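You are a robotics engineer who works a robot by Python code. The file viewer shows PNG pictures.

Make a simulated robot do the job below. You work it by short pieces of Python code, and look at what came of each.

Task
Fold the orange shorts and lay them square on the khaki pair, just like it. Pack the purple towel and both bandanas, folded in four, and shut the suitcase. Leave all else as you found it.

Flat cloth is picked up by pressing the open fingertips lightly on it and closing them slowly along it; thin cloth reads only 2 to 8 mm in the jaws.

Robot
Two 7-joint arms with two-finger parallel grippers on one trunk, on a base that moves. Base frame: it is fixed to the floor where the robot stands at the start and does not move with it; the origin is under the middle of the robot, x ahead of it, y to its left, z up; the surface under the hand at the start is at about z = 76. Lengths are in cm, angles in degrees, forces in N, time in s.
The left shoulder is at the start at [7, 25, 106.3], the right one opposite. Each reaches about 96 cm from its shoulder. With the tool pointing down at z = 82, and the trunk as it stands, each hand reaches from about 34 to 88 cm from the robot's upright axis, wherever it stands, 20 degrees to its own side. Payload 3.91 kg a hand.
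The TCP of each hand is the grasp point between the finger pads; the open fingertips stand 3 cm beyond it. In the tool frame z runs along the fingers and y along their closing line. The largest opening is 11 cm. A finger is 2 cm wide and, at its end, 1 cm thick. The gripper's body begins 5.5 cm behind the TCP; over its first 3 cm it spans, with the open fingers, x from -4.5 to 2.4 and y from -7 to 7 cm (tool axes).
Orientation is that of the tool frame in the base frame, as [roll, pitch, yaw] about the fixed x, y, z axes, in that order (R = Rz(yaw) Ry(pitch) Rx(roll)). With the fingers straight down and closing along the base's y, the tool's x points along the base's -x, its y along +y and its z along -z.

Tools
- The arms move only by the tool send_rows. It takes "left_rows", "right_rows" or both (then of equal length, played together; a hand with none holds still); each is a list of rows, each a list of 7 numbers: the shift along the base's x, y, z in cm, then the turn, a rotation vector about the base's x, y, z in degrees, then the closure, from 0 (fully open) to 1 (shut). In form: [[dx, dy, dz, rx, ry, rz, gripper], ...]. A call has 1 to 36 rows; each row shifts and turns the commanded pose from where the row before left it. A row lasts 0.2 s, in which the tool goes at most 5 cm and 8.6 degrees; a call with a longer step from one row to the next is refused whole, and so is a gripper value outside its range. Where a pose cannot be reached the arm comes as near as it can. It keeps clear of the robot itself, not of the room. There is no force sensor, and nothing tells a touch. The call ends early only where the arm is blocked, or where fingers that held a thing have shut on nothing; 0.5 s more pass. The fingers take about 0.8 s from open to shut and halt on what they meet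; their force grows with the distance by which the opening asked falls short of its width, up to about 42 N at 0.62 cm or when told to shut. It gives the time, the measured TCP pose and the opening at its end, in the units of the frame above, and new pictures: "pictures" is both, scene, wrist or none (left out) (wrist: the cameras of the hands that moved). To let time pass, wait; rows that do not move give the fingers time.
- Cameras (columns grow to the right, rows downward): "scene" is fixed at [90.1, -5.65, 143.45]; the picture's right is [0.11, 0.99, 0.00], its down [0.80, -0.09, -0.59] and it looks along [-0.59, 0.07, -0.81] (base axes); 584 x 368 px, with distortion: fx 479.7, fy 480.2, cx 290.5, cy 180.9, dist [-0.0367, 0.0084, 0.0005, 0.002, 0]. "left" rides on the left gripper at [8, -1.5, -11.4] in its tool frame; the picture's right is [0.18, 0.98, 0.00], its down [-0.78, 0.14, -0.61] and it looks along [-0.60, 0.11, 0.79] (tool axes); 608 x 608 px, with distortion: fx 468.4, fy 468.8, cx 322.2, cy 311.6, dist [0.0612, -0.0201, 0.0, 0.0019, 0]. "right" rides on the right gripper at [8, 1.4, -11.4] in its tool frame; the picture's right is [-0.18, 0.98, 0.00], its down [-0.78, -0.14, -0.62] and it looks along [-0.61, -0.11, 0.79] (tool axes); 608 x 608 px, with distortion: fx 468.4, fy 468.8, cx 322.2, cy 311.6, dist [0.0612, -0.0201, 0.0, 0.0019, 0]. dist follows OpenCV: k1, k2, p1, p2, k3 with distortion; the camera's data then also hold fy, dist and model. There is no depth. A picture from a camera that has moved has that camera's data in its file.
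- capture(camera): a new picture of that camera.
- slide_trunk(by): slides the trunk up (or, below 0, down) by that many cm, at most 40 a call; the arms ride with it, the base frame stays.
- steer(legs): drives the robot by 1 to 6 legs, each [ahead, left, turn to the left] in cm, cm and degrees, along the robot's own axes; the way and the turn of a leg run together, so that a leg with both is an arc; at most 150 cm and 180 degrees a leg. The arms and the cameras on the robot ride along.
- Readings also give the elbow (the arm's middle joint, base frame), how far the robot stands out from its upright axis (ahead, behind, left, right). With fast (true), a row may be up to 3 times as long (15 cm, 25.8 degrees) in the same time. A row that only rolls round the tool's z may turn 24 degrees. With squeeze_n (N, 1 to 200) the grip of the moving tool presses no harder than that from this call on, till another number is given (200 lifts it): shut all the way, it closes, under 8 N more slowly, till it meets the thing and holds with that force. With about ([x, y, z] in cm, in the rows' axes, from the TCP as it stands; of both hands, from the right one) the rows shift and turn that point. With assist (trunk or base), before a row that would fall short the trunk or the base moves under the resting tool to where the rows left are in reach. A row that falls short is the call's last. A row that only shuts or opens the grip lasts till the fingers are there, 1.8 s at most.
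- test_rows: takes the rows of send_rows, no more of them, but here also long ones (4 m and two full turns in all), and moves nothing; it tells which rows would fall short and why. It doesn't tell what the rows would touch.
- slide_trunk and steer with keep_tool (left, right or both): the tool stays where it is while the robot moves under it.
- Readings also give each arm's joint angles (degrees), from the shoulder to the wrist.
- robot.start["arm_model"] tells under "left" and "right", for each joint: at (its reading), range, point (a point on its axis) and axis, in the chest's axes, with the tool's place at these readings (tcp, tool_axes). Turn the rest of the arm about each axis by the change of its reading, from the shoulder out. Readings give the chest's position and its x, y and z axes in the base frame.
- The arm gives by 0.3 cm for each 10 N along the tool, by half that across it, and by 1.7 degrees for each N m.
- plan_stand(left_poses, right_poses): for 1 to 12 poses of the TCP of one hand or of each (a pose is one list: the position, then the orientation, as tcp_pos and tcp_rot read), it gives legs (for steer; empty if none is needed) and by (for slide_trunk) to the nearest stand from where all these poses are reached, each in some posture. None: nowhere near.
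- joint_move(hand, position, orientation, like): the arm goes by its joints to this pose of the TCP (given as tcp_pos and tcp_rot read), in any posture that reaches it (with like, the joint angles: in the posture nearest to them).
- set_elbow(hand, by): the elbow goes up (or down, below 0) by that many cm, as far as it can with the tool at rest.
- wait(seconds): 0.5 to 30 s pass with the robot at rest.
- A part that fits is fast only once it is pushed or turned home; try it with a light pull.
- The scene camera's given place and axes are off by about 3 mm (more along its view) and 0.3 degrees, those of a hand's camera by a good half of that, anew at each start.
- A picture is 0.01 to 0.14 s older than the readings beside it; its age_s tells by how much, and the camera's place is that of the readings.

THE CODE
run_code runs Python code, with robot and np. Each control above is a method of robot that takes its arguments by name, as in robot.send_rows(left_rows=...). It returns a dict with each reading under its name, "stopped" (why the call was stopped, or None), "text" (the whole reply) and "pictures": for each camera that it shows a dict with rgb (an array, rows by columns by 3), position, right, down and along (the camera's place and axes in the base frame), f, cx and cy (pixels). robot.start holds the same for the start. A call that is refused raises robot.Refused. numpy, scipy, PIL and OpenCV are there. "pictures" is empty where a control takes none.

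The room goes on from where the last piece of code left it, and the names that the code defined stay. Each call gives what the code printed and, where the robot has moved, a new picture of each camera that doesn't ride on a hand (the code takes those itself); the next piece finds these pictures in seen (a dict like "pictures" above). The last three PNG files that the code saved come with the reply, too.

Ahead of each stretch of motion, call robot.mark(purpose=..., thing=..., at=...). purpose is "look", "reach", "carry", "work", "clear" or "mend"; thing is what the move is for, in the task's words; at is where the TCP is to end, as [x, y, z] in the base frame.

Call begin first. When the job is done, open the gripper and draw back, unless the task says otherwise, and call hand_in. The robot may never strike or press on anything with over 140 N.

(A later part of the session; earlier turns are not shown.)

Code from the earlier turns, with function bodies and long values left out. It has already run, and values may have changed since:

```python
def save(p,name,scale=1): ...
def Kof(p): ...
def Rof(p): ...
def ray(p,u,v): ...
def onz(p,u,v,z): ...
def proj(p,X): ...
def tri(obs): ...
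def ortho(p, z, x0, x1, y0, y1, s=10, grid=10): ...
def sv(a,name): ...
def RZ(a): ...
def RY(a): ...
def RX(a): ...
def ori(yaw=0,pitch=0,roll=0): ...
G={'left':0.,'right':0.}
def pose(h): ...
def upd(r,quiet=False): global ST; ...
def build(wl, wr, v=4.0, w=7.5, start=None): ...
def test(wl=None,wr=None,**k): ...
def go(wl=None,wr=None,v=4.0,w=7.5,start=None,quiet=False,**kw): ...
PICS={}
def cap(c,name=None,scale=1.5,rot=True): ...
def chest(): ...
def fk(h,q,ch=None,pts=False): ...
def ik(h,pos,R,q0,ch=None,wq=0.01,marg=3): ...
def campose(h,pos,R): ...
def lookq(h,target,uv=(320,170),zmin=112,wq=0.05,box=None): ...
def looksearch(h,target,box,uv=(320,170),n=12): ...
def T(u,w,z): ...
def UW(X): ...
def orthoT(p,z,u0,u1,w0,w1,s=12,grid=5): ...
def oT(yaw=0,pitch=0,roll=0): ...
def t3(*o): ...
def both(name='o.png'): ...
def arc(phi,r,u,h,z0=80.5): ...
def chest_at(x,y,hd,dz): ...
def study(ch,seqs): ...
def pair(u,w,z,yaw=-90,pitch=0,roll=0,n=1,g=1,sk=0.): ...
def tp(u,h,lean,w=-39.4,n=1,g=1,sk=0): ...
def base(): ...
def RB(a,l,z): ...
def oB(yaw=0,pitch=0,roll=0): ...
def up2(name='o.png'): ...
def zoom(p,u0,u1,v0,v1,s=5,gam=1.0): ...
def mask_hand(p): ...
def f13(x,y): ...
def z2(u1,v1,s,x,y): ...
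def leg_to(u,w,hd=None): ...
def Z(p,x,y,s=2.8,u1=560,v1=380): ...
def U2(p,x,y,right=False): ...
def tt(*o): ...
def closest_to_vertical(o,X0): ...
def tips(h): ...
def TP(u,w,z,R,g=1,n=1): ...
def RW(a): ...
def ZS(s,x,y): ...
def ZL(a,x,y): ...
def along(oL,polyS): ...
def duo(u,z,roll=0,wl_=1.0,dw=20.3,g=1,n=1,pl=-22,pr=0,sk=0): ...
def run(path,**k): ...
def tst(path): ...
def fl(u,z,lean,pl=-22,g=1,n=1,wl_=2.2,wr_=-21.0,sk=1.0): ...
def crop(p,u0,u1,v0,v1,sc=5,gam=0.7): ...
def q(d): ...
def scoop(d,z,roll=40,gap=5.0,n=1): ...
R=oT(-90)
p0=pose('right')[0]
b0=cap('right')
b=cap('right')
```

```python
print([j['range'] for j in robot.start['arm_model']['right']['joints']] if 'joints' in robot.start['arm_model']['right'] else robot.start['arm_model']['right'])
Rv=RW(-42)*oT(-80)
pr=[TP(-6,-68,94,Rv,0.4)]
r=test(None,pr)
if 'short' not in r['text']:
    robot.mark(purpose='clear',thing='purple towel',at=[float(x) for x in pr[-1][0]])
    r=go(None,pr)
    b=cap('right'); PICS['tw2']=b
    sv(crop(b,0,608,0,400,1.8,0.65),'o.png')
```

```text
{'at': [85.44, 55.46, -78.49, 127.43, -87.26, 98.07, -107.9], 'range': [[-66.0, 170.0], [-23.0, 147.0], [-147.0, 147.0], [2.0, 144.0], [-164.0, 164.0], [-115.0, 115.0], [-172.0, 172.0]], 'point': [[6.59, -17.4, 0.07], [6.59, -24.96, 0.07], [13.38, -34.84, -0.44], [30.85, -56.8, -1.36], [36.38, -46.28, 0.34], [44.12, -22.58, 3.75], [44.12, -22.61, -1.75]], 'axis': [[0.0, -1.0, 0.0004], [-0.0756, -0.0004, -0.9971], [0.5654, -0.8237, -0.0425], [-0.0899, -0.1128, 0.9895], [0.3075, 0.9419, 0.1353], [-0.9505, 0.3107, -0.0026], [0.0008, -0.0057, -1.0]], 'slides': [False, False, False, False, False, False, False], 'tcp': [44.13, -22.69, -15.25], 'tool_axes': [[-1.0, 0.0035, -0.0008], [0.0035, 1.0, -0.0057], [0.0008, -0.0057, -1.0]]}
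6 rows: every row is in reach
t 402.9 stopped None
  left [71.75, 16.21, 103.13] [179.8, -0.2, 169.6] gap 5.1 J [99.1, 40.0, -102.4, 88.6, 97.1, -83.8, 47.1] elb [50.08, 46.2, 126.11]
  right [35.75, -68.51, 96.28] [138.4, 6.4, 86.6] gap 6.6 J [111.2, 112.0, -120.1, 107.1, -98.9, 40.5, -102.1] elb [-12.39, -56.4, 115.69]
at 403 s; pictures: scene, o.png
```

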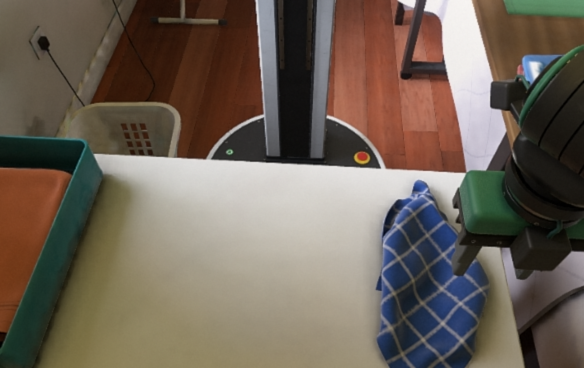

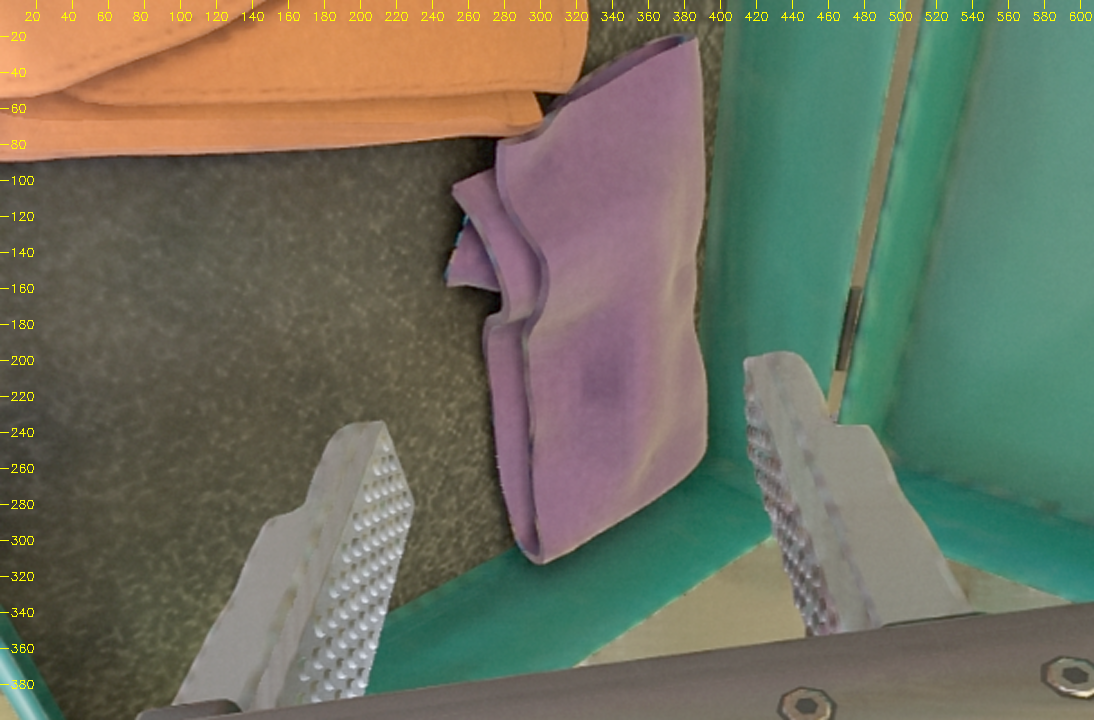

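```python
sv(crop(b,220,410,0,330,3.6,0.6),'o.png')
a=PICS['tw1']
print('fold corner',tt((a,302,289),(b,300,312)))
print('layer2 corner',tt((a,210,25),(b,252,103)))
print('layer2 kink',tt((a,256,126),(b,272,178)))
for z in (77,78): print(z,[np.round(UW(onz(b,*q,z)),1) for q in [(249,158),(259,125),(277,160)]])
for z in (80,81,82): print(z,[np.round(UW(onz(b,*q,z)),1) for q in [(277,79),(386,22),(392,250),(303,152)]])
```

```text
fold corner (array([  4.16, -84.82,  79.6 ]), [0.03, 0.03])
layer2 corner (array([  2.45, -67.81,  77.98]), [0.11, 0.11])
layer2 kink (array([  3.56, -73.22,  77.9 ]), [0.06, 0.06])
77 [array([  2.4, -71.7,  77. ]), array([  3.5, -69.7,  77. ]), array([  4.8, -72.4,  77. ])]
78 [array([  1.7, -71.2,  78. ]), array([  2.8, -69.3,  78. ]), array([  4.1, -72. ,  78. ])]
80 [array([  3. , -66.3,  80. ]), array([ 12.4, -64.4,  80. ]), array([ 15.4, -83. ,  80. ]), array([  4.8, -71.1,  80. ])]
81 [array([  2.3, -66.1,  81. ]), array([ 11.3, -64.2,  81. ]), array([ 14.1, -82.1,  81. ]), array([  4. , -70.6,  81. ])]
82 [array([  1.5, -65.8,  82. ]), array([ 10.2, -64. ,  82. ]), array([ 12.9, -81.1,  82. ]), array([  3.2, -70.2,  82. ])]
at 403 s; pictures: o.png
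```

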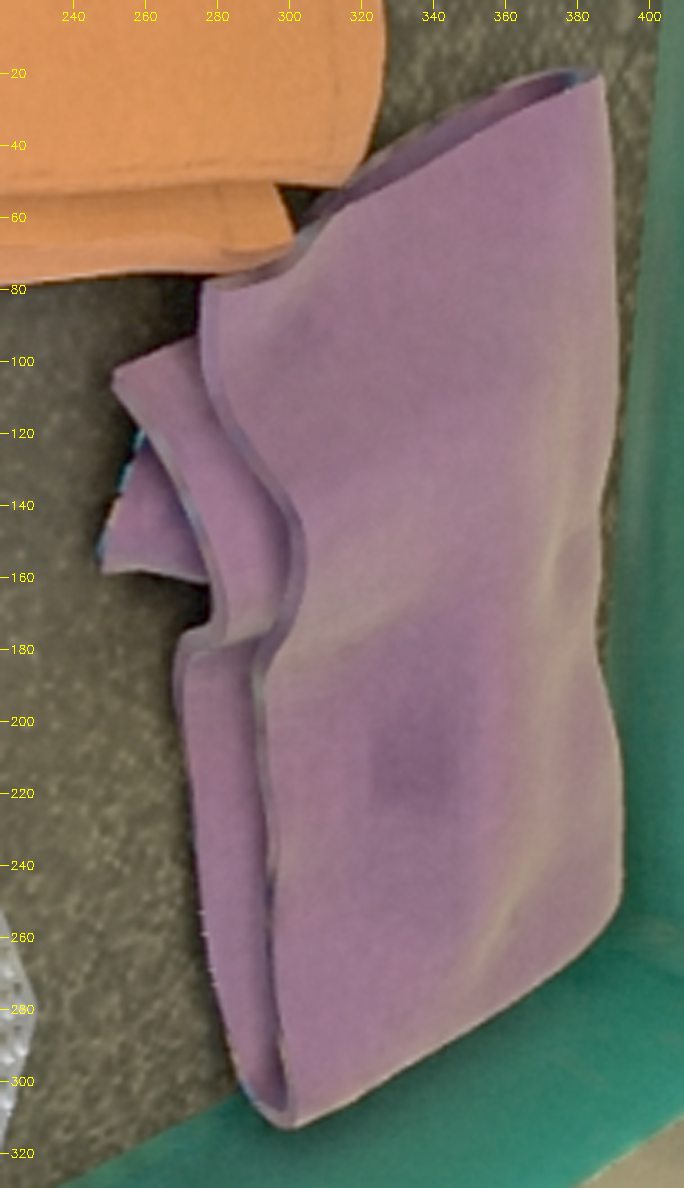

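```python
Rc=oT(-90,0,3)
pr=[TP(9,-73,90,oT(-88,0,15),0.55),TP(13.4,-74.6,83.0,Rc,0.58)]
r=test(None,pr+[TP(13.6,-74.6,77.4,Rc,0.58)])
if 'short' not in r['text']:
    robot.mark(purpose='mend',thing='purple towel',at=[float(x) for x in TP(13.6,-74.6,77.6,Rc)[0]])
    r=go(None,pr)
    b=cap('right')
    sv(crop(b,0,608,0,400,1.8,0.65),'o.png')
    sv(orthoT(b,78.7,0,25,-90,-62,28,2),'o2.png')
    print(UW(tips('right')))
```

```text
10 rows: right hand would fall short: row 9, 10 (row 9: the arm is stretched; short by 1.2 cm and 0.0 degrees; the last pose is in reach with the trunk moved by -5.0 cm; with assist the robot looks for a place from which the rows are in reach)
at 403 s; pictures: scene
```

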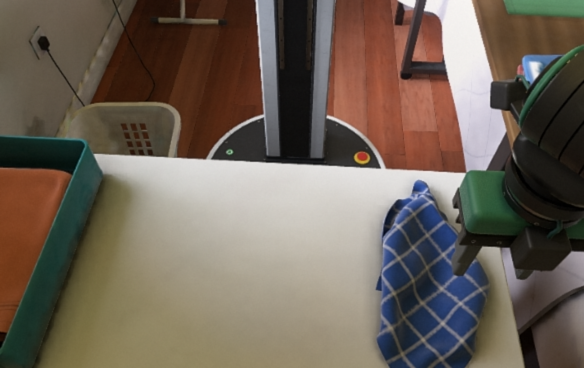

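```python
robot.mark(purpose='mend',thing='purple towel',at=[float(x) for x in TP(13.6,-74.6,77.6,Rc)[0]])
upd(robot.slide_trunk(by=-7))
pr=[TP(7,-72.5,88.5,oT(-87,0,18),0.55),TP(13.4,-74.6,83.0,Rc,0.58)]
r=test(None,pr+[TP(13.6,-74.6,77.2,Rc,0.58)])
if 'short' not in r['text']:
    r=go(None,pr)
    b=cap('right')
    sv(crop(b,0,608,0,400,1.8,0.65),'o.png')
    sv(orthoT(b,78.7,0,25,-90,-62,28,2),'o2.png')
    print(UW(tips('right')))
```

```text
t 404.4 stopped None
  left [71.73, 16.15, 96.1] [179.8, -0.2, 169.6] gap 5.1 J [99.0, 40.0, -102.4, 88.7, 97.0, -83.8, 47.1] elb [50.09, 46.18, 119.1]
  right [35.71, -68.58, 89.26] [138.4, 6.3, 86.6] gap 6.6 J [111.1, 112.0, -120.1, 107.0, -98.7, 40.3, -102.3] elb [-12.38, -56.39, 108.81]
9 rows: every row is in reach
t 406.3 stopped None
  left [71.69, 16.11, 96.1] [179.8, -0.2, 169.5] gap 5.1 J [99.2, 40.2, -102.3, 89.1, 97.1, -84.0, 47.4] elb [50.1, 46.3, 119.1]
  right [55.4, -79.1, 85.94] [176.9, -0.2, 79.7] gap 4.59 J [90.6, 52.8, -120.7, 30.4, -61.5, 72.6, -116.1] elb [25.92, -56.1, 113.6]
[ 13.4  -74.73  82.94]
at 406 s; pictures: scene, o.png, o2.png
```

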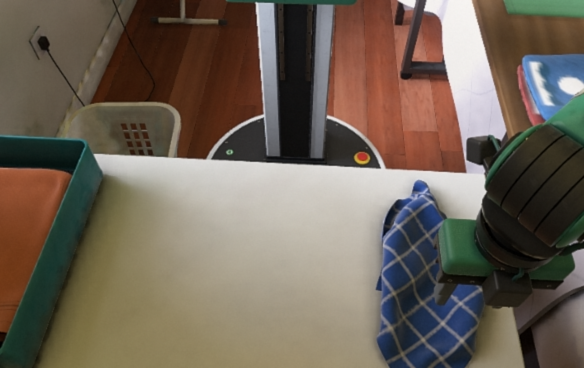

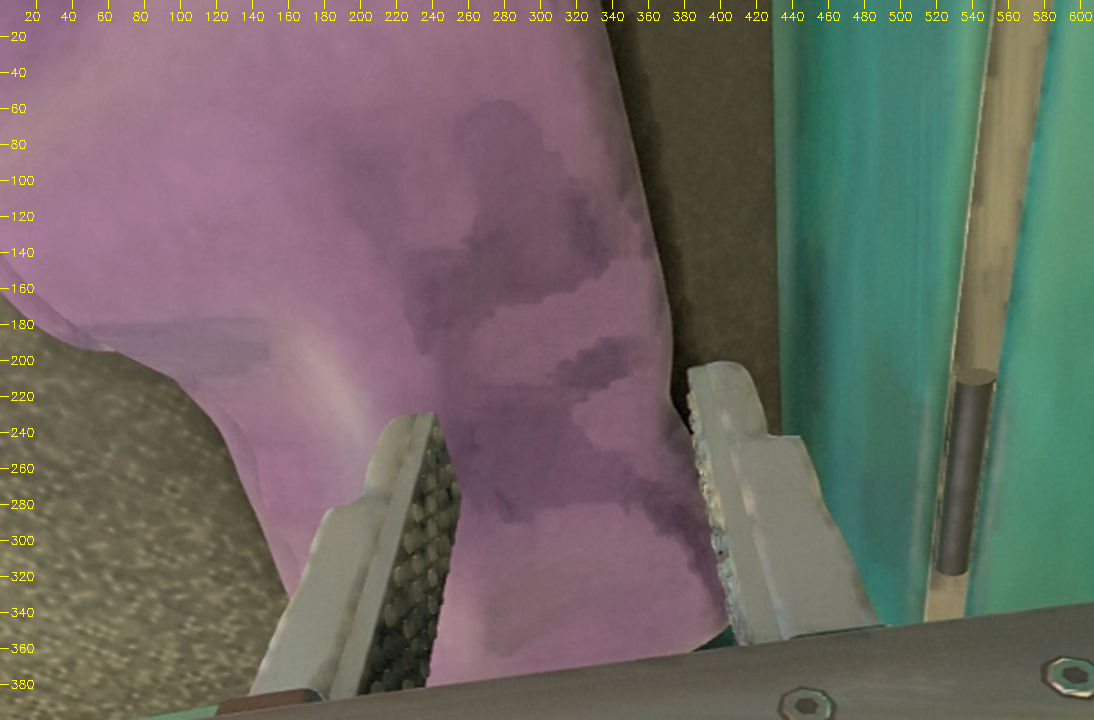

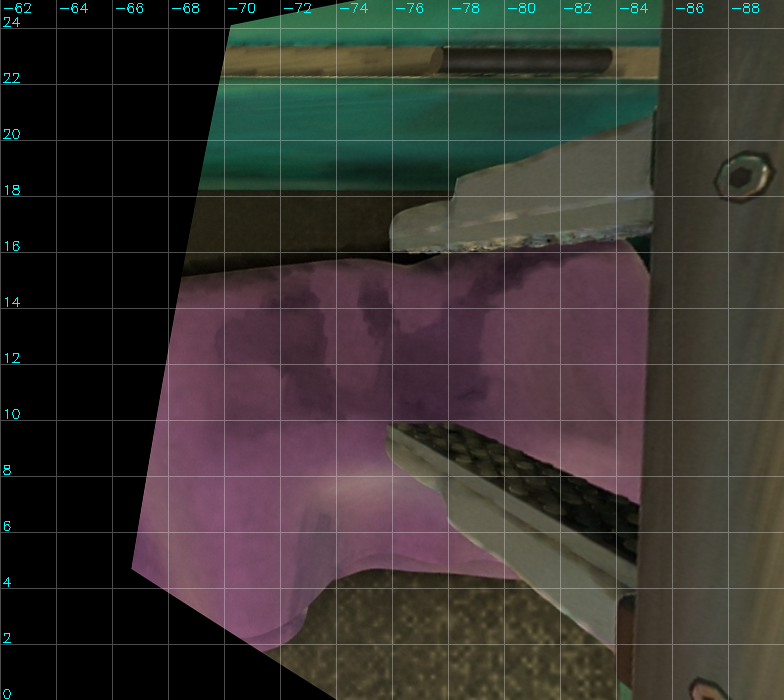

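```python
r=go(None,[TP(13.85,-74.4,80.2,Rc,0.58,2),TP(13.8,-74.4,77.7,Rc,0.58,3)])
b=cap('right')
sv(crop(b,0,608,0,400,1.8,0.65),'o.png')
print(UW(tips('right')))
```

```text
t 407.8 stopped None
  left [71.76, 16.3, 96.01] [179.9, -0.2, 169.6] gap 5.1 J [99.1, 40.1, -102.3, 88.9, 97.1, -83.9, 47.3] elb [50.1, 46.31, 118.99]
  right [55.99, -78.74, 81.39] [177.3, 0.1, 79.7] gap 4.56 J [82.8, 48.2, -118.0, 21.8, -58.7, 71.2, -119.8] elb [28.3, -54.42, 110.01]
[ 13.9  -74.28  78.39]
at 408 s; pictures: scene, o.png
```

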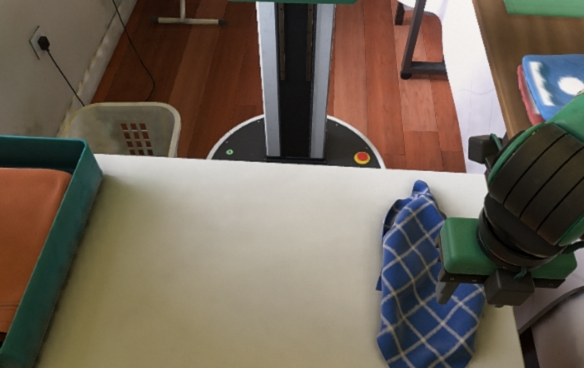

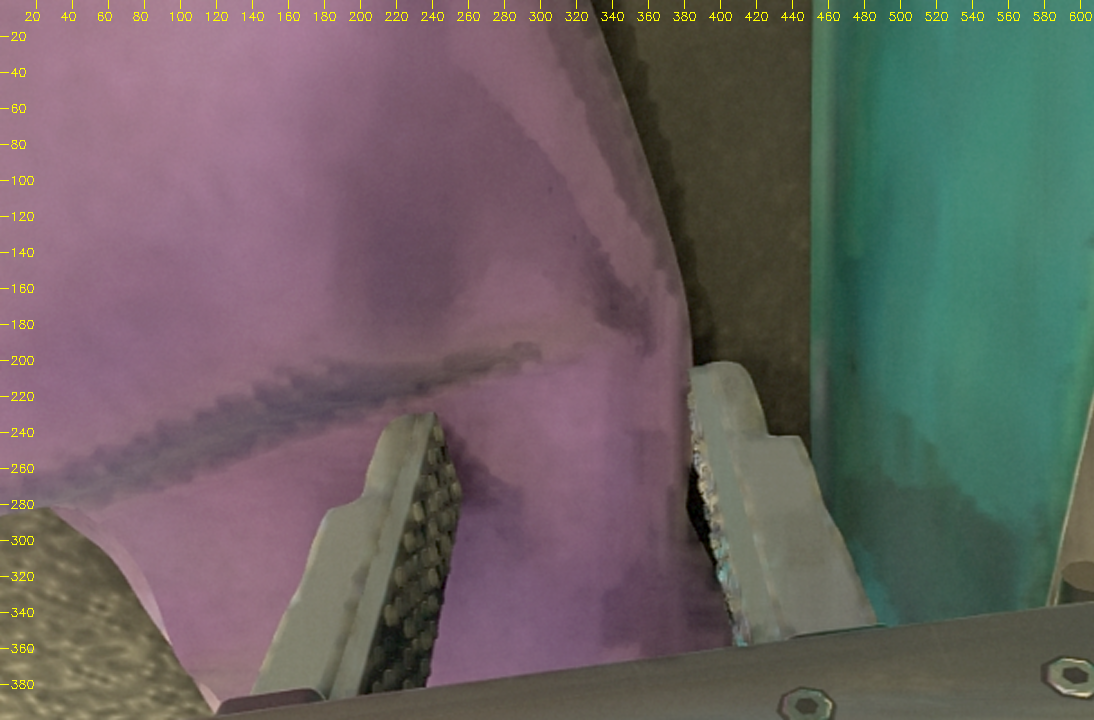

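```python
p0,R0_=pose('right')
r=go(None,[(p0+T(-0.5,0,0.1)-T(0,0,0),None,0.85,6),(None,None,1.0,3)])
b=cap('right')
sv(crop(b,0,608,0,400,1.8,0.65),'o.png')
print(UW(tips('right')))
```

```text
t 410.6 stopped None
  left [71.76, 16.26, 96.04] [179.8, -0.3, 169.6] gap 5.1 J [99.1, 40.1, -102.3, 88.9, 97.1, -84.0, 47.3] elb [50.1, 46.31, 118.99]
  right [55.51, -78.58, 81.42] [177.0, 0.0, 79.8] gap 0.96 J [84.3, 50.6, -118.4, 26.7, -59.8, 69.7, -117.9] elb [27.0, -55.29, 110.81]
[ 13.41 -74.21  78.42]
at 411 s; pictures: scene, o.png
```

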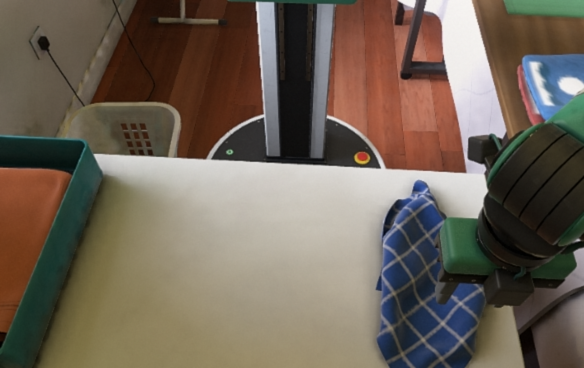

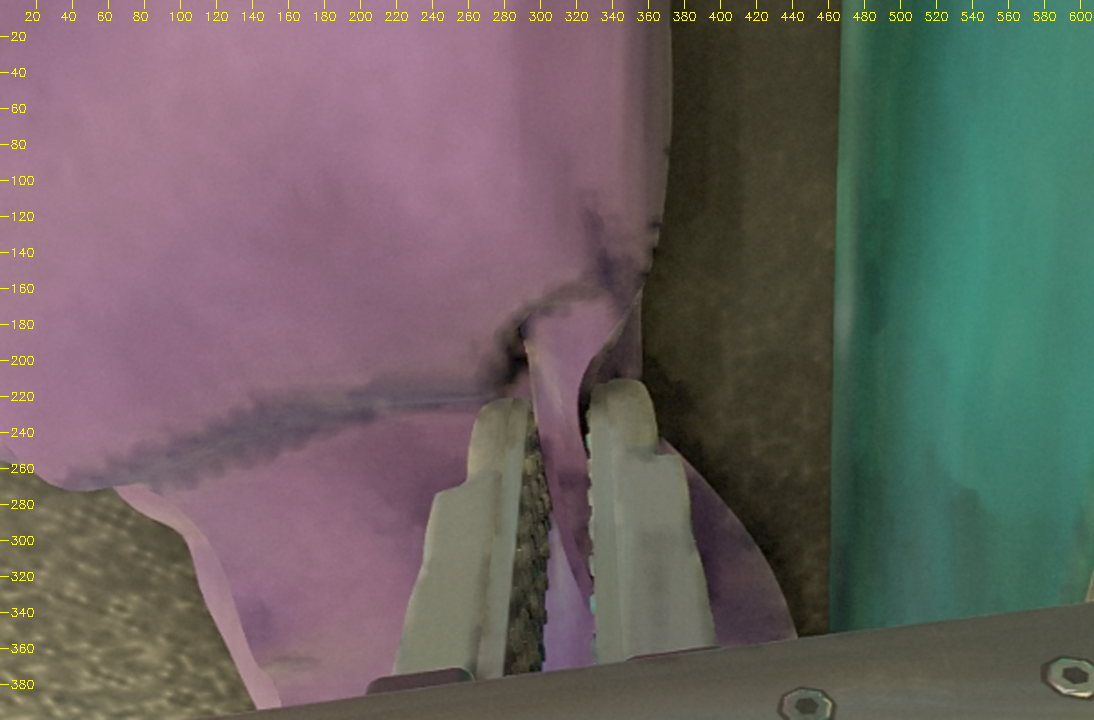

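```python
robot.mark(purpose='mend',thing='purple towel',at=[float(x) for x in TP(12,-74.3,96,Rc)[0]])
r=go(None,[TP(12.5,-74.3,83,Rc,1,2),TP(11.5,-74.3,96,oT(-90,0,8),1,4)])
b=cap('right'); PICS['tw3']=b
sv(crop(b,0,608,0,400,1.8,0.65),'o.png')
print(UW(tips('right')))
```

```text
t 412.4 stopped None
  left [71.83, 16.09, 96.02] [179.8, -0.3, 169.6] gap 5.1 J [99.1, 40.1, -102.3, 88.9, 97.1, -83.9, 47.3] elb [50.09, 46.3, 119.1]
  right [53.31, -78.38, 98.28] [172.4, 0.1, 79.5] gap 0.87 J [109.9, 63.3, -122.3, 49.2, -71.8, 77.6, -107.1] elb [18.39, -58.99, 120.13]
[ 11.45 -74.42  95.31]
at 413 s; pictures: scene, o.png
```

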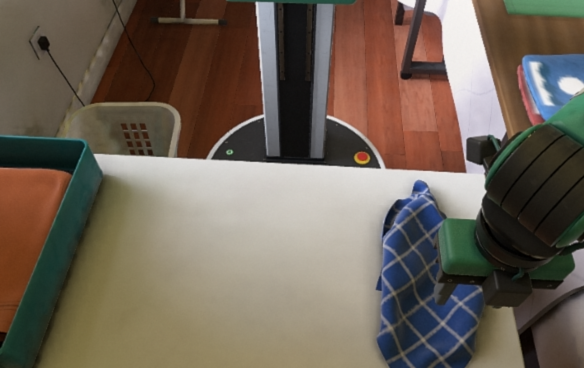

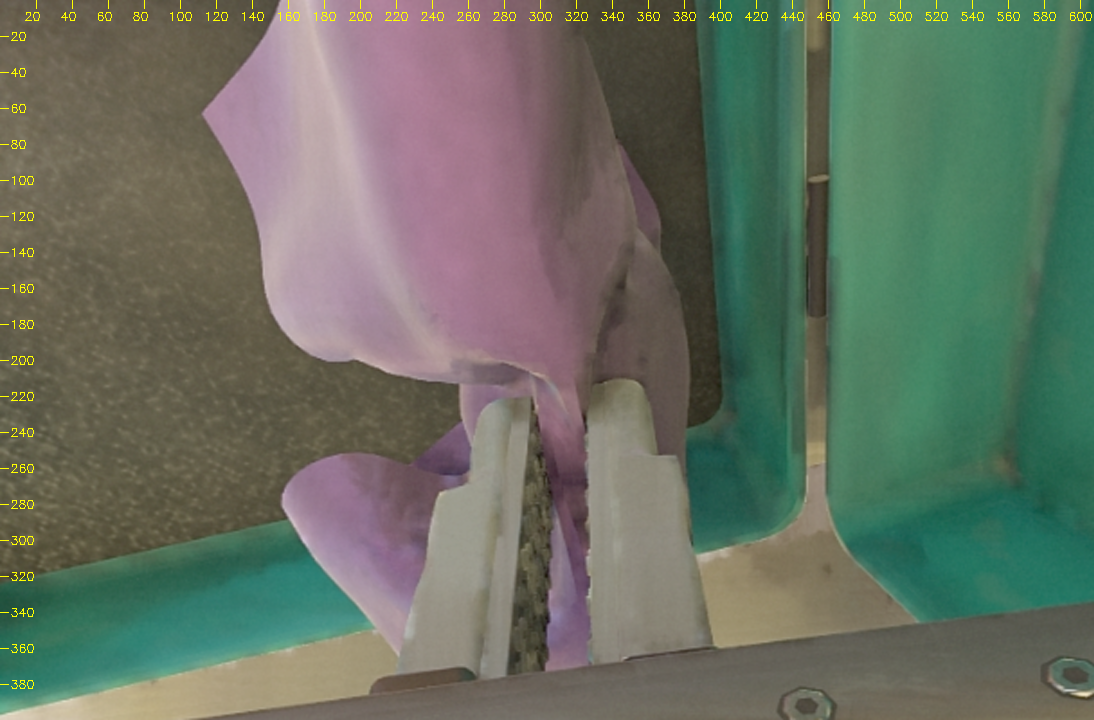

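```python
pl=[TP(8,-18,97,oT(-88,-60),0.3)]
r=test(pl,None)
if 'short' not in r['text']:
    robot.mark(purpose='look',thing='purple towel',at=[float(x) for x in pl[-1][0]])
    r=go(pl,None)
    l=cap('left'); PICS['tw4']=l
    c=proj(l,T(11.5,-70,89))[0]; print(c)
    u0=int(c[0]-110); v0=max(0,int(c[1]-110))
    sv(crop(l,u0,u0+220,v0,v0+220,4.5,0.6),'o.png')
```

```text
14 rows: every row is in reach
t 418.7 stopped None
  left [60.86, -19.61, 98.54] [-180.0, 60.2, 81.3] gap 7.53 J [75.7, 19.5, -79.6, 89.6, 104.3, -40.0, -32.7] elb [53.49, 32.69, 105.31]
  right [53.26, -78.32, 98.33] [172.2, 0.1, 79.1] gap 0.87 J [110.2, 63.5, -122.3, 49.9, -72.0, 77.4, -106.4] elb [18.21, -59.11, 120.1]
[312.05 185.9 ]
at 419 s; pictures: scene, o.png
```

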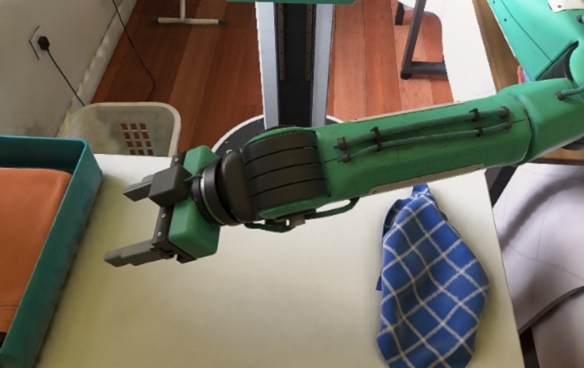

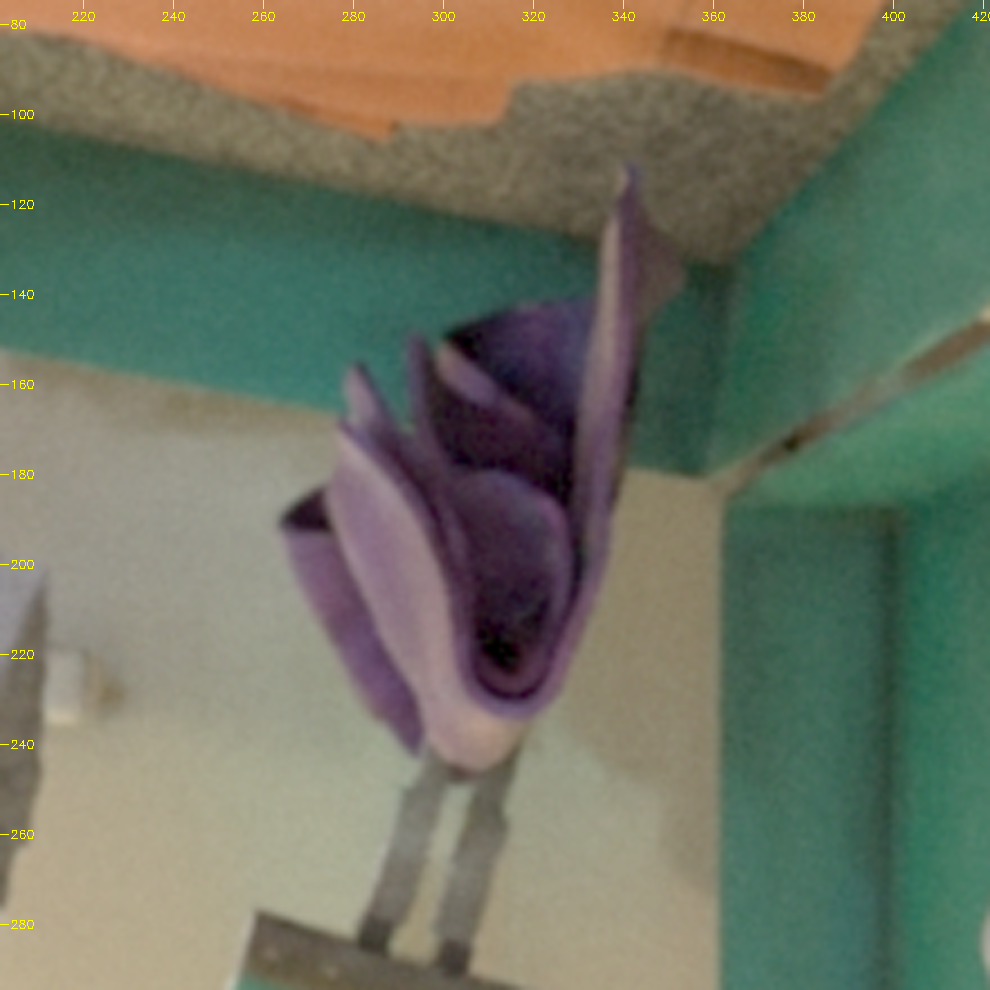

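```python
b=cap('right')
print('L1 corner',tt((b,113,62),(l,279,169)))
print('fold12',tt((b,157,277),(l,263,190)))
print('fold34',tt((b,230,258),(l,300,150)))
def onw(p,u,v,w):
    d=ray(p,u,v); o=np.array(p['position'],float); a=UW(o); b_=UW(o+d)-a; return a+b_*(w-a[1])/b_[1]
for nm,q_,ws in [('L1',(279,169),(-66,-68)),('L2',(281,156),(-66,-68)),('L3',(294,150),(-68,-72)),('L4',(341,111),(-66,-69)),('L4mid',(354,135),(-74,-76)),('crease end',(314,233),(-64,-65)),('pinch',(305,246),(-73,-74.4)),('f12',(263,190),(-82,-84)),('f34',(300,150),(-80,-83))]:
    print(nm,[np.round(onw(l,*q_,w),1) for w in ws])
print(UW(l['position']),UW(b['position']))
sv(zoom(l,200,420,80,300,4.5,0.6),'o.png')
```

```text
L1 corner (array([  5.82, -68.71,  87.92]), [0.75, 0.75])
fold12 (array([  4.17, -77.05,  90.23]), [0.49, 0.49])
fold34 (array([  7.72, -80.54,  83.03]), [1.91, 1.91])
L1 [array([  6.5, -66. ,  88.1]), array([  6.5, -68. ,  87.8])]
L2 [array([  6.6, -66. ,  86.4]), array([  6.6, -68. ,  86.1])]
L3 [array([  8.2, -68. ,  85. ]), array([  8.3, -72. ,  84.3])]
L4 [array([ 13.5, -66. ,  79.5]), array([ 13.8, -69. ,  78.7])]
L4mid [array([ 16.9, -74. ,  80.3]), array([ 17.2, -76. ,  79.8])]
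crease end [array([ 12.2, -64. ,  95.6]), array([ 12.3, -65. ,  95.6])]
pinch [array([ 12. , -73. ,  97.5]), array([ 12.2, -74.4,  97.5])]
f12 [array([  4.5, -82. ,  89.6]), array([  4.5, -84. ,  89.4])]
f34 [array([  9.6, -80. ,  82.6]), array([  9.7, -83. ,  82.1])]
[ 5.91 -1.41 97.28] [ 10.95 -66.45 109.76]
at 419 s; pictures: o.png
```

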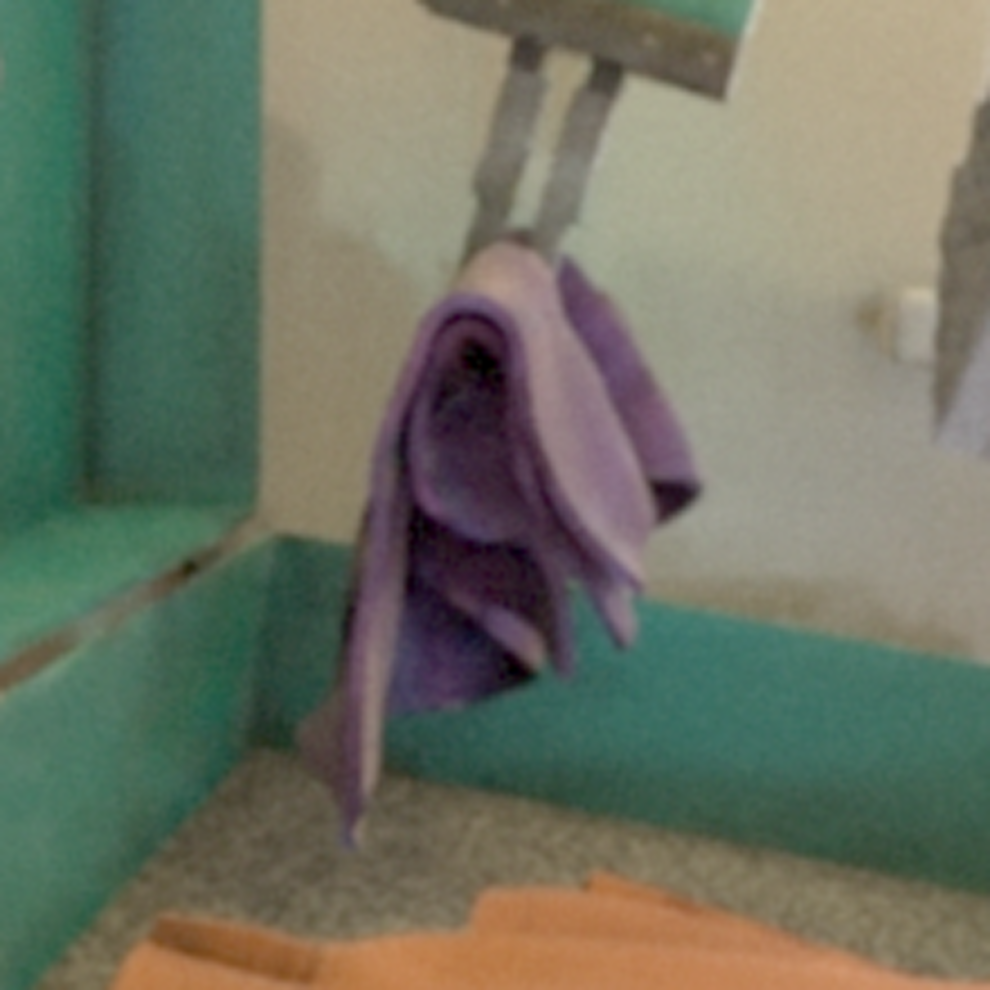

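```python
Rl=oT(-90,-35)
pl=[TP(4,-2,100,oT(-89,-52),0.4),TP(0,18,98,Rl,0.5),(None,None,None),(None,None,None)]
pr=[TP(9,-70,104.5,oT(-90,0,5)),TP(8,-32,104.5,oT(-90,0,5)),TP(9,-12,99,oT(-90,0,5)),TP(9,-9,93.5,oT(-90,0,8))]
pr2=[TP(4,-9,90.5,oT(-90,0,2),1,3),TP(-1.5,-9,84.5,oT(-90,0,-12),1,4)]
r=test(pl,pr+pr2)
if 'short' not in r['text']:
    robot.mark(purpose='mend',thing='purple towel',at=[float(x) for x in pr2[-1][0]])
    r=go(pl+[None,None],pr+pr2)
    l=cap('left'); s=cap('scene')
    sv(zoom(l,100,520,0,345,2.4,0.7),'o.png')
```

```text
30 rows: every row is in reach
t 426.0 stopped None
  left [59.57, 16.25, 100.47] [179.9, 35.1, 79.4] gap 5.64 J [82.3, 61.5, -77.8, 112.3, 111.6, -69.7, -43.1] elb [41.18, 58.0, 112.2]
  right [53.53, -11.99, 87.37] [-168.0, 0.2, 79.7] gap 0.87 J [103.7, 22.5, -120.4, 100.7, -69.0, 67.6, -22.1] elb [39.91, -41.28, 122.4]
at 426 s; pictures: scene, o.png
```

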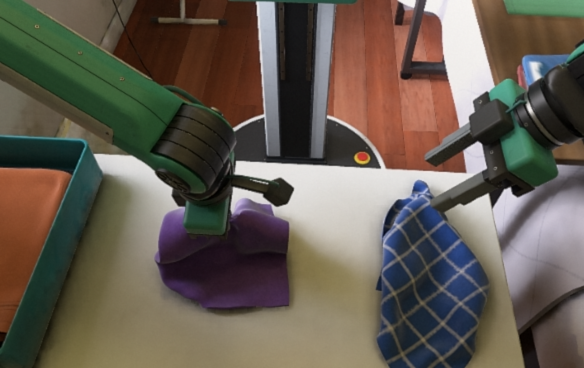

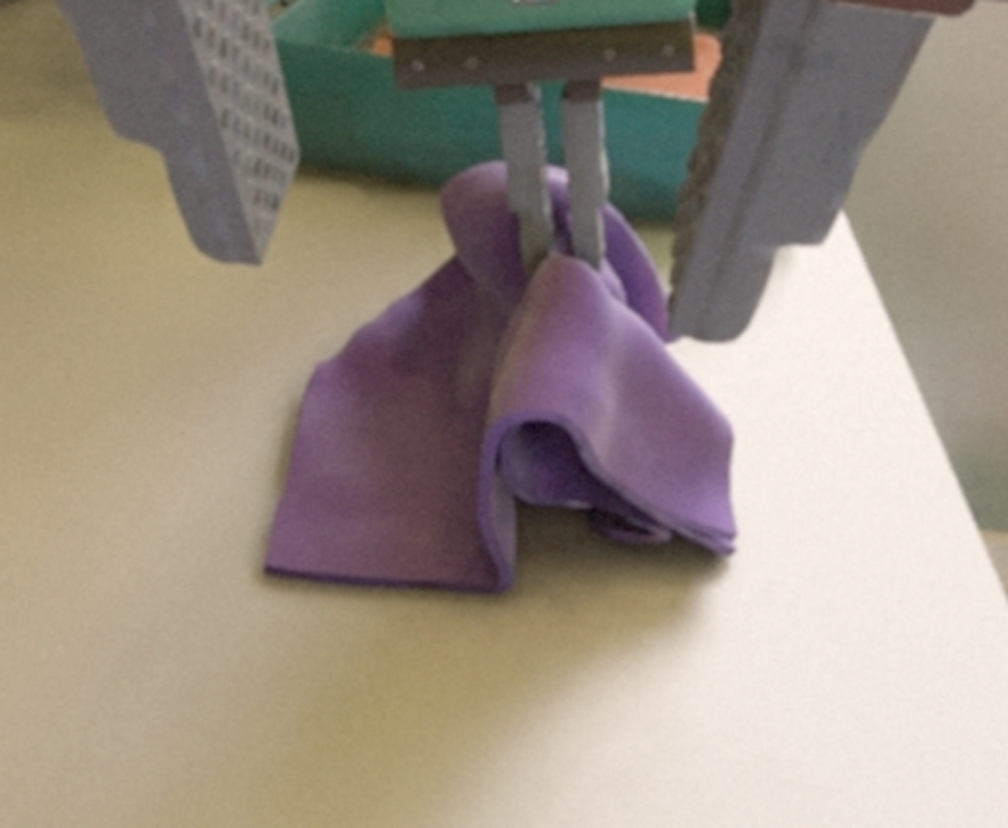

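```python
sv(crop(s,140,310,170,325,6,0.65),'s.png')
sv(crop(l,190,340,80,200,6,0.6),'l.png')
print(tt((s,272,206),(l,214.6,122)))
```

```text
(array([-8.32, -2.26, 78.78]), [0.01, 0.01])
at 426 s; pictures: s.png, l.png
```

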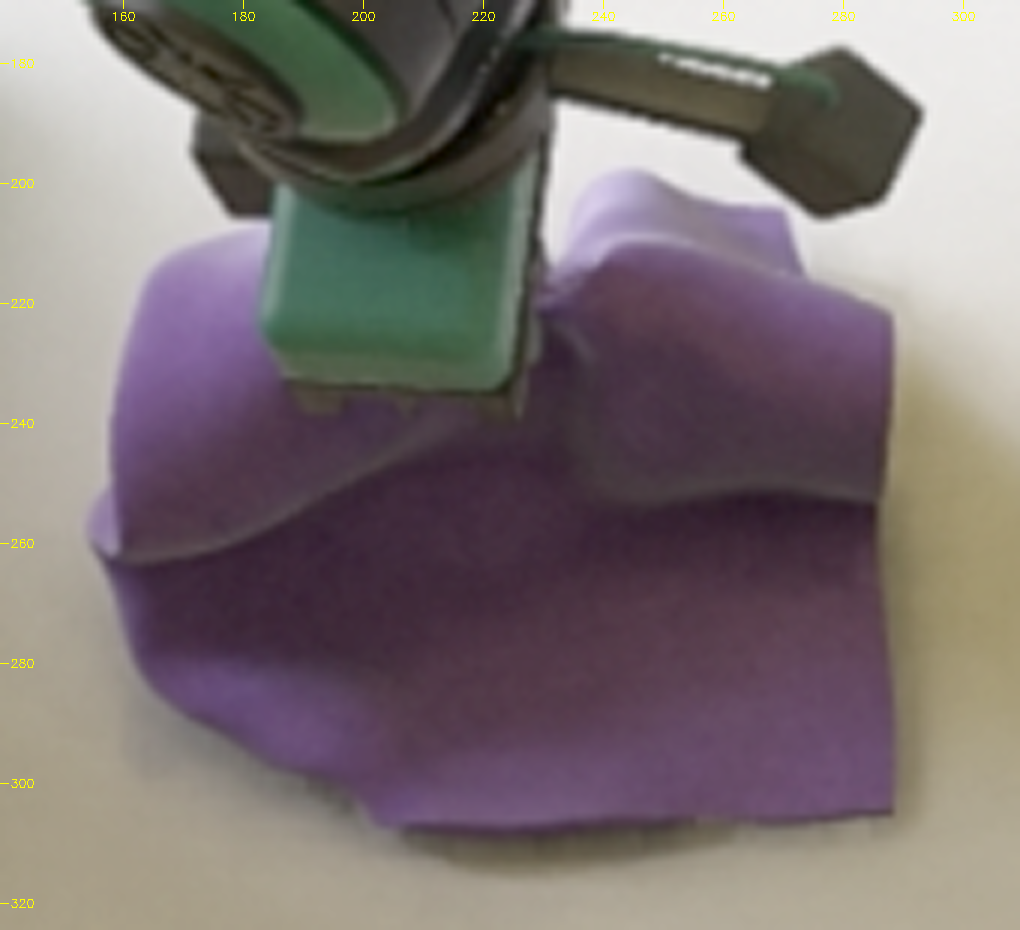

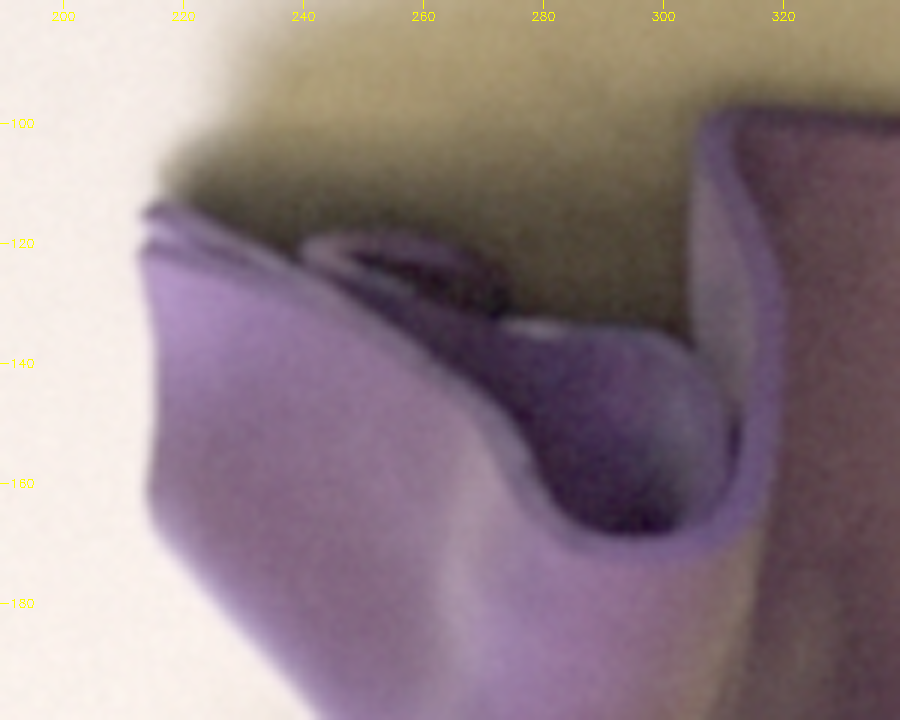

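```python
pr=[TP(-4.5,-9,84.2,oT(-90,0,-24),1,2),TP(-3.8,-9,81,oT(-90,0,-16),1,3),TP(-3.0,-9,78.2,oT(-90,0,-6),1,3),TP(-3.0,-9,78.0,oT(-90,0,-4),0.3,6)]
r=go(None,pr)
robot.mark(purpose='clear',thing='purple towel',at=[float(x) for x in TP(-4,-20,90,oT(-150))[0]])
r=go(None,[TP(-3.0,-9.5,84,oT(-92),0.3,2),TP(-6,-22,92,oT(-150),0.45)])
l=cap('left'); s=cap('scene')
sv(zoom(l,100,520,0,345,2.4,0.7),'o.png')
sv(crop(s,140,310,150,335,6,0.65),'s.png')
```

```text
t 429.2 stopped None
  left [59.55, 16.28, 100.47] [179.8, 35.1, 79.4] gap 5.64 J [82.4, 61.5, -77.8, 112.3, 111.7, -69.7, -43.1] elb [41.2, 58.0, 112.08]
  right [51.62, -11.56, 81.11] [-175.9, -0.2, 79.7] gap 7.68 J [101.2, 21.0, -126.2, 106.3, -83.5, 56.8, -10.9] elb [40.71, -40.5, 120.7]
t 431.9 stopped None
  left [59.58, 16.24, 100.47] [179.9, 35.1, 79.4] gap 5.64 J [82.4, 61.4, -77.7, 112.2, 111.7, -69.8, -43.1] elb [41.2, 58.0, 112.08]
  right [46.09, -23.84, 94.94] [179.7, 0.0, 19.4] gap 5.97 J [118.0, 46.0, -123.8, 124.3, -81.1, 69.1, 41.6] elb [27.01, -53.11, 127.0]
at 432 s; pictures: scene, o.png, s.png
```

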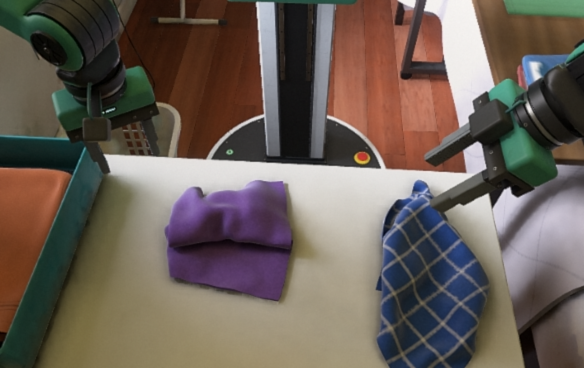

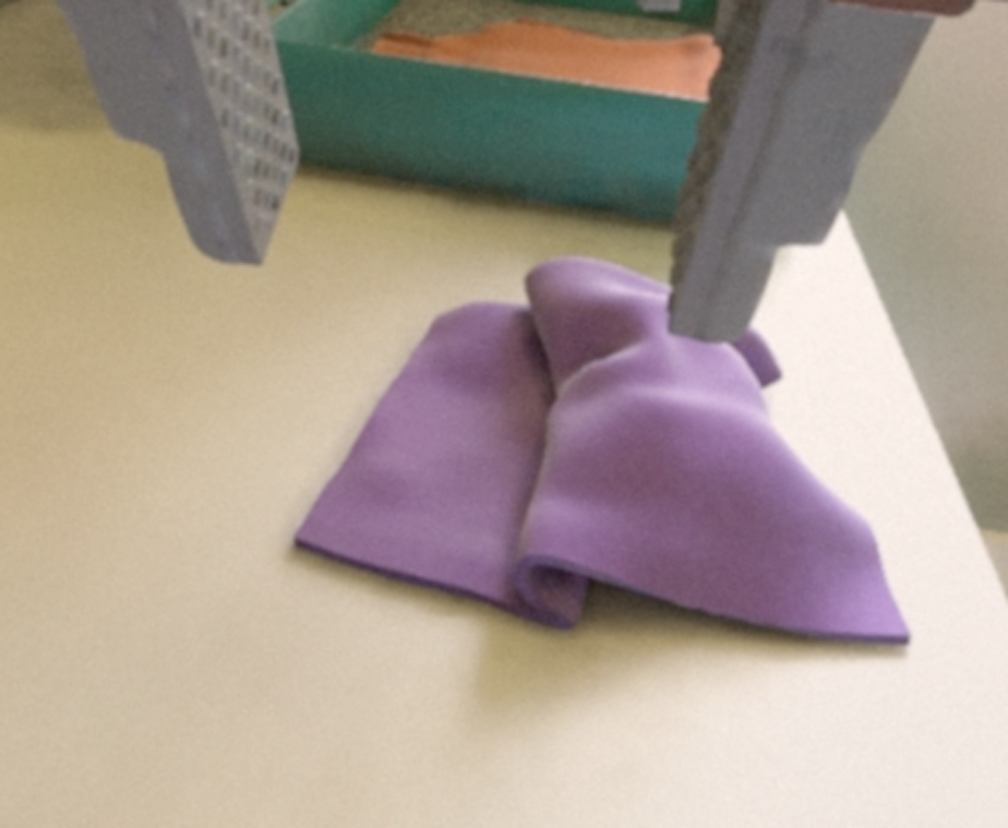

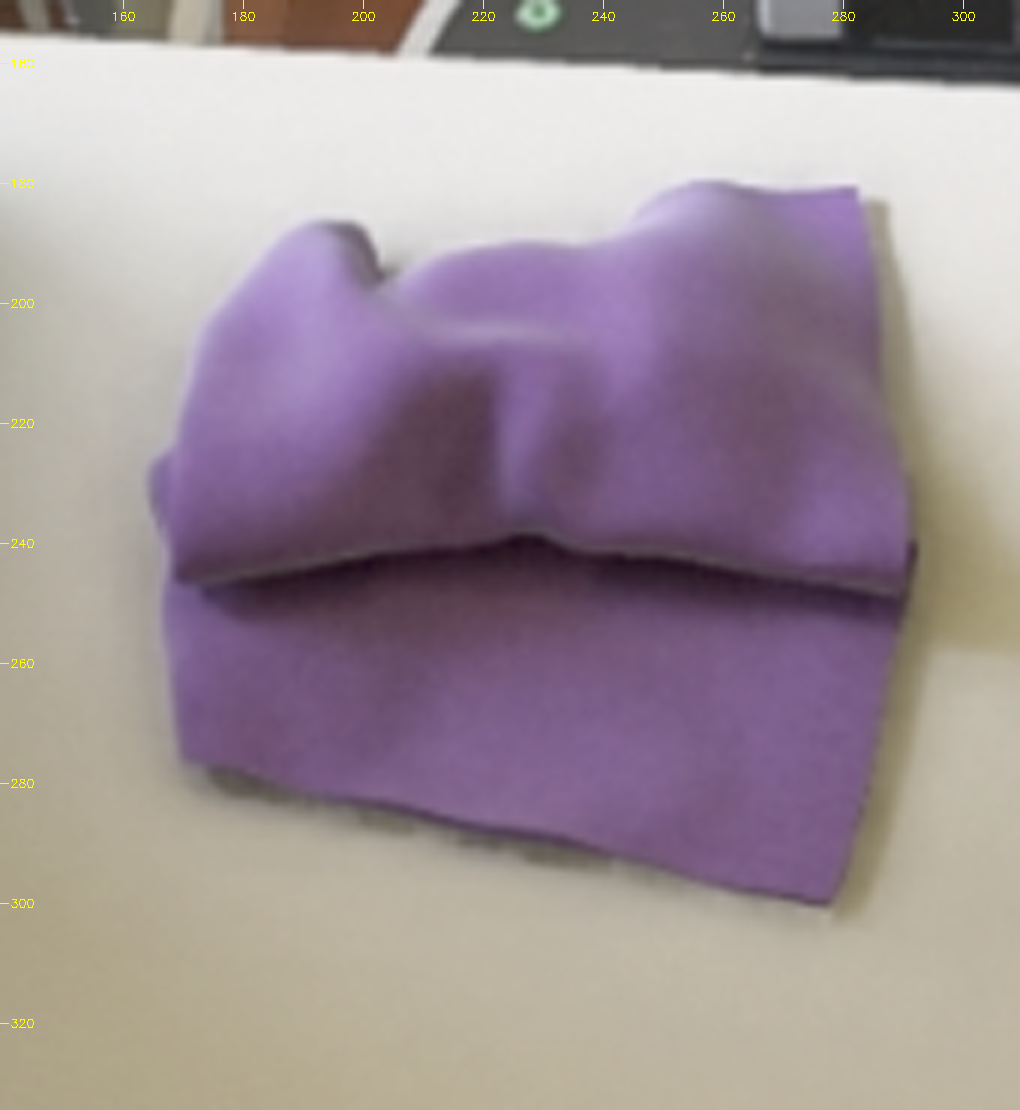

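```python
c1,e1=tt((s,282.5,181),(l,141.7,79.2)); c4,e4=tt((s,278,300),(l,396.3,119.2)); print(c1,e1,c4,e4)
print(UW(onz(s,282.5,181,76.6)),UW(onz(s,278,300,76.6)))
RL=oT(-180,-6); RR=oT(-180,6)
pl=[TP(6,8,90,oT(-140,-15),0.55),TP(c4[0]-1.4,c4[1]-1.0,82,RL,0.55)]
pr=[TP(-12,-8,87,oT(-172,4),0.55),TP(c1[0]+1.4,c1[1]-1.6,82,RR,0.55)]
r=test(pl,pr)
print(c1,c4)
```

```text
[-14.5   -1.07  77.1 ] [0.13, 0.13] [ 6.84  0.03 77.04] [0.07, 0.07]
[-15.02  -1.14  76.6 ] [ 6.6  -0.03 76.6 ]
14 rows: every row is in reach
[-14.5   -1.07  77.1 ] [ 6.84  0.03 77.04]
at 432 s; pictures: scene
```

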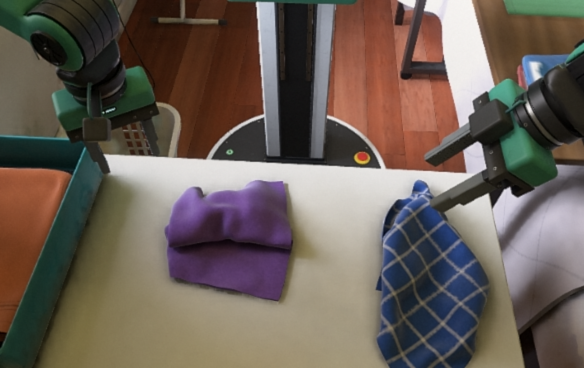

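```python
robot.mark(purpose='mend',thing='purple towel',at=[float(x) for x in TP(c4[0]-1.4,c4[1]-1.0,76.2,RL)[0]])
r=go(pl,pr)
l=cap('left'); b=cap('right'); s=cap('scene')
sv(np.hstack([l['rgb'][:400],b['rgb'][:400]]),'o.png')
sv(np.hstack([orthoT(l,77,-20,12,-12,8,22,2),orthoT(b,77,-20,12,-12,8,22,2)]),'o2.png')
```

```text
t 435.8 stopped None
  left [61.46, -5.19, 84.98] [-180.0, 5.9, -10.5] gap 5.04 J [81.5, 16.2, -93.2, 85.2, 87.6, -85.8, -111.4] elb [54.38, 30.31, 108.41]
  right [42.3, -3.35, 85.02] [-179.9, -5.8, -10.7] gap 5.07 J [104.3, 12.1, -120.9, 123.8, -100.0, 61.3, 112.7] elb [42.89, -34.6, 123.09]
at 436 s; pictures: scene, o.png, o2.png
```

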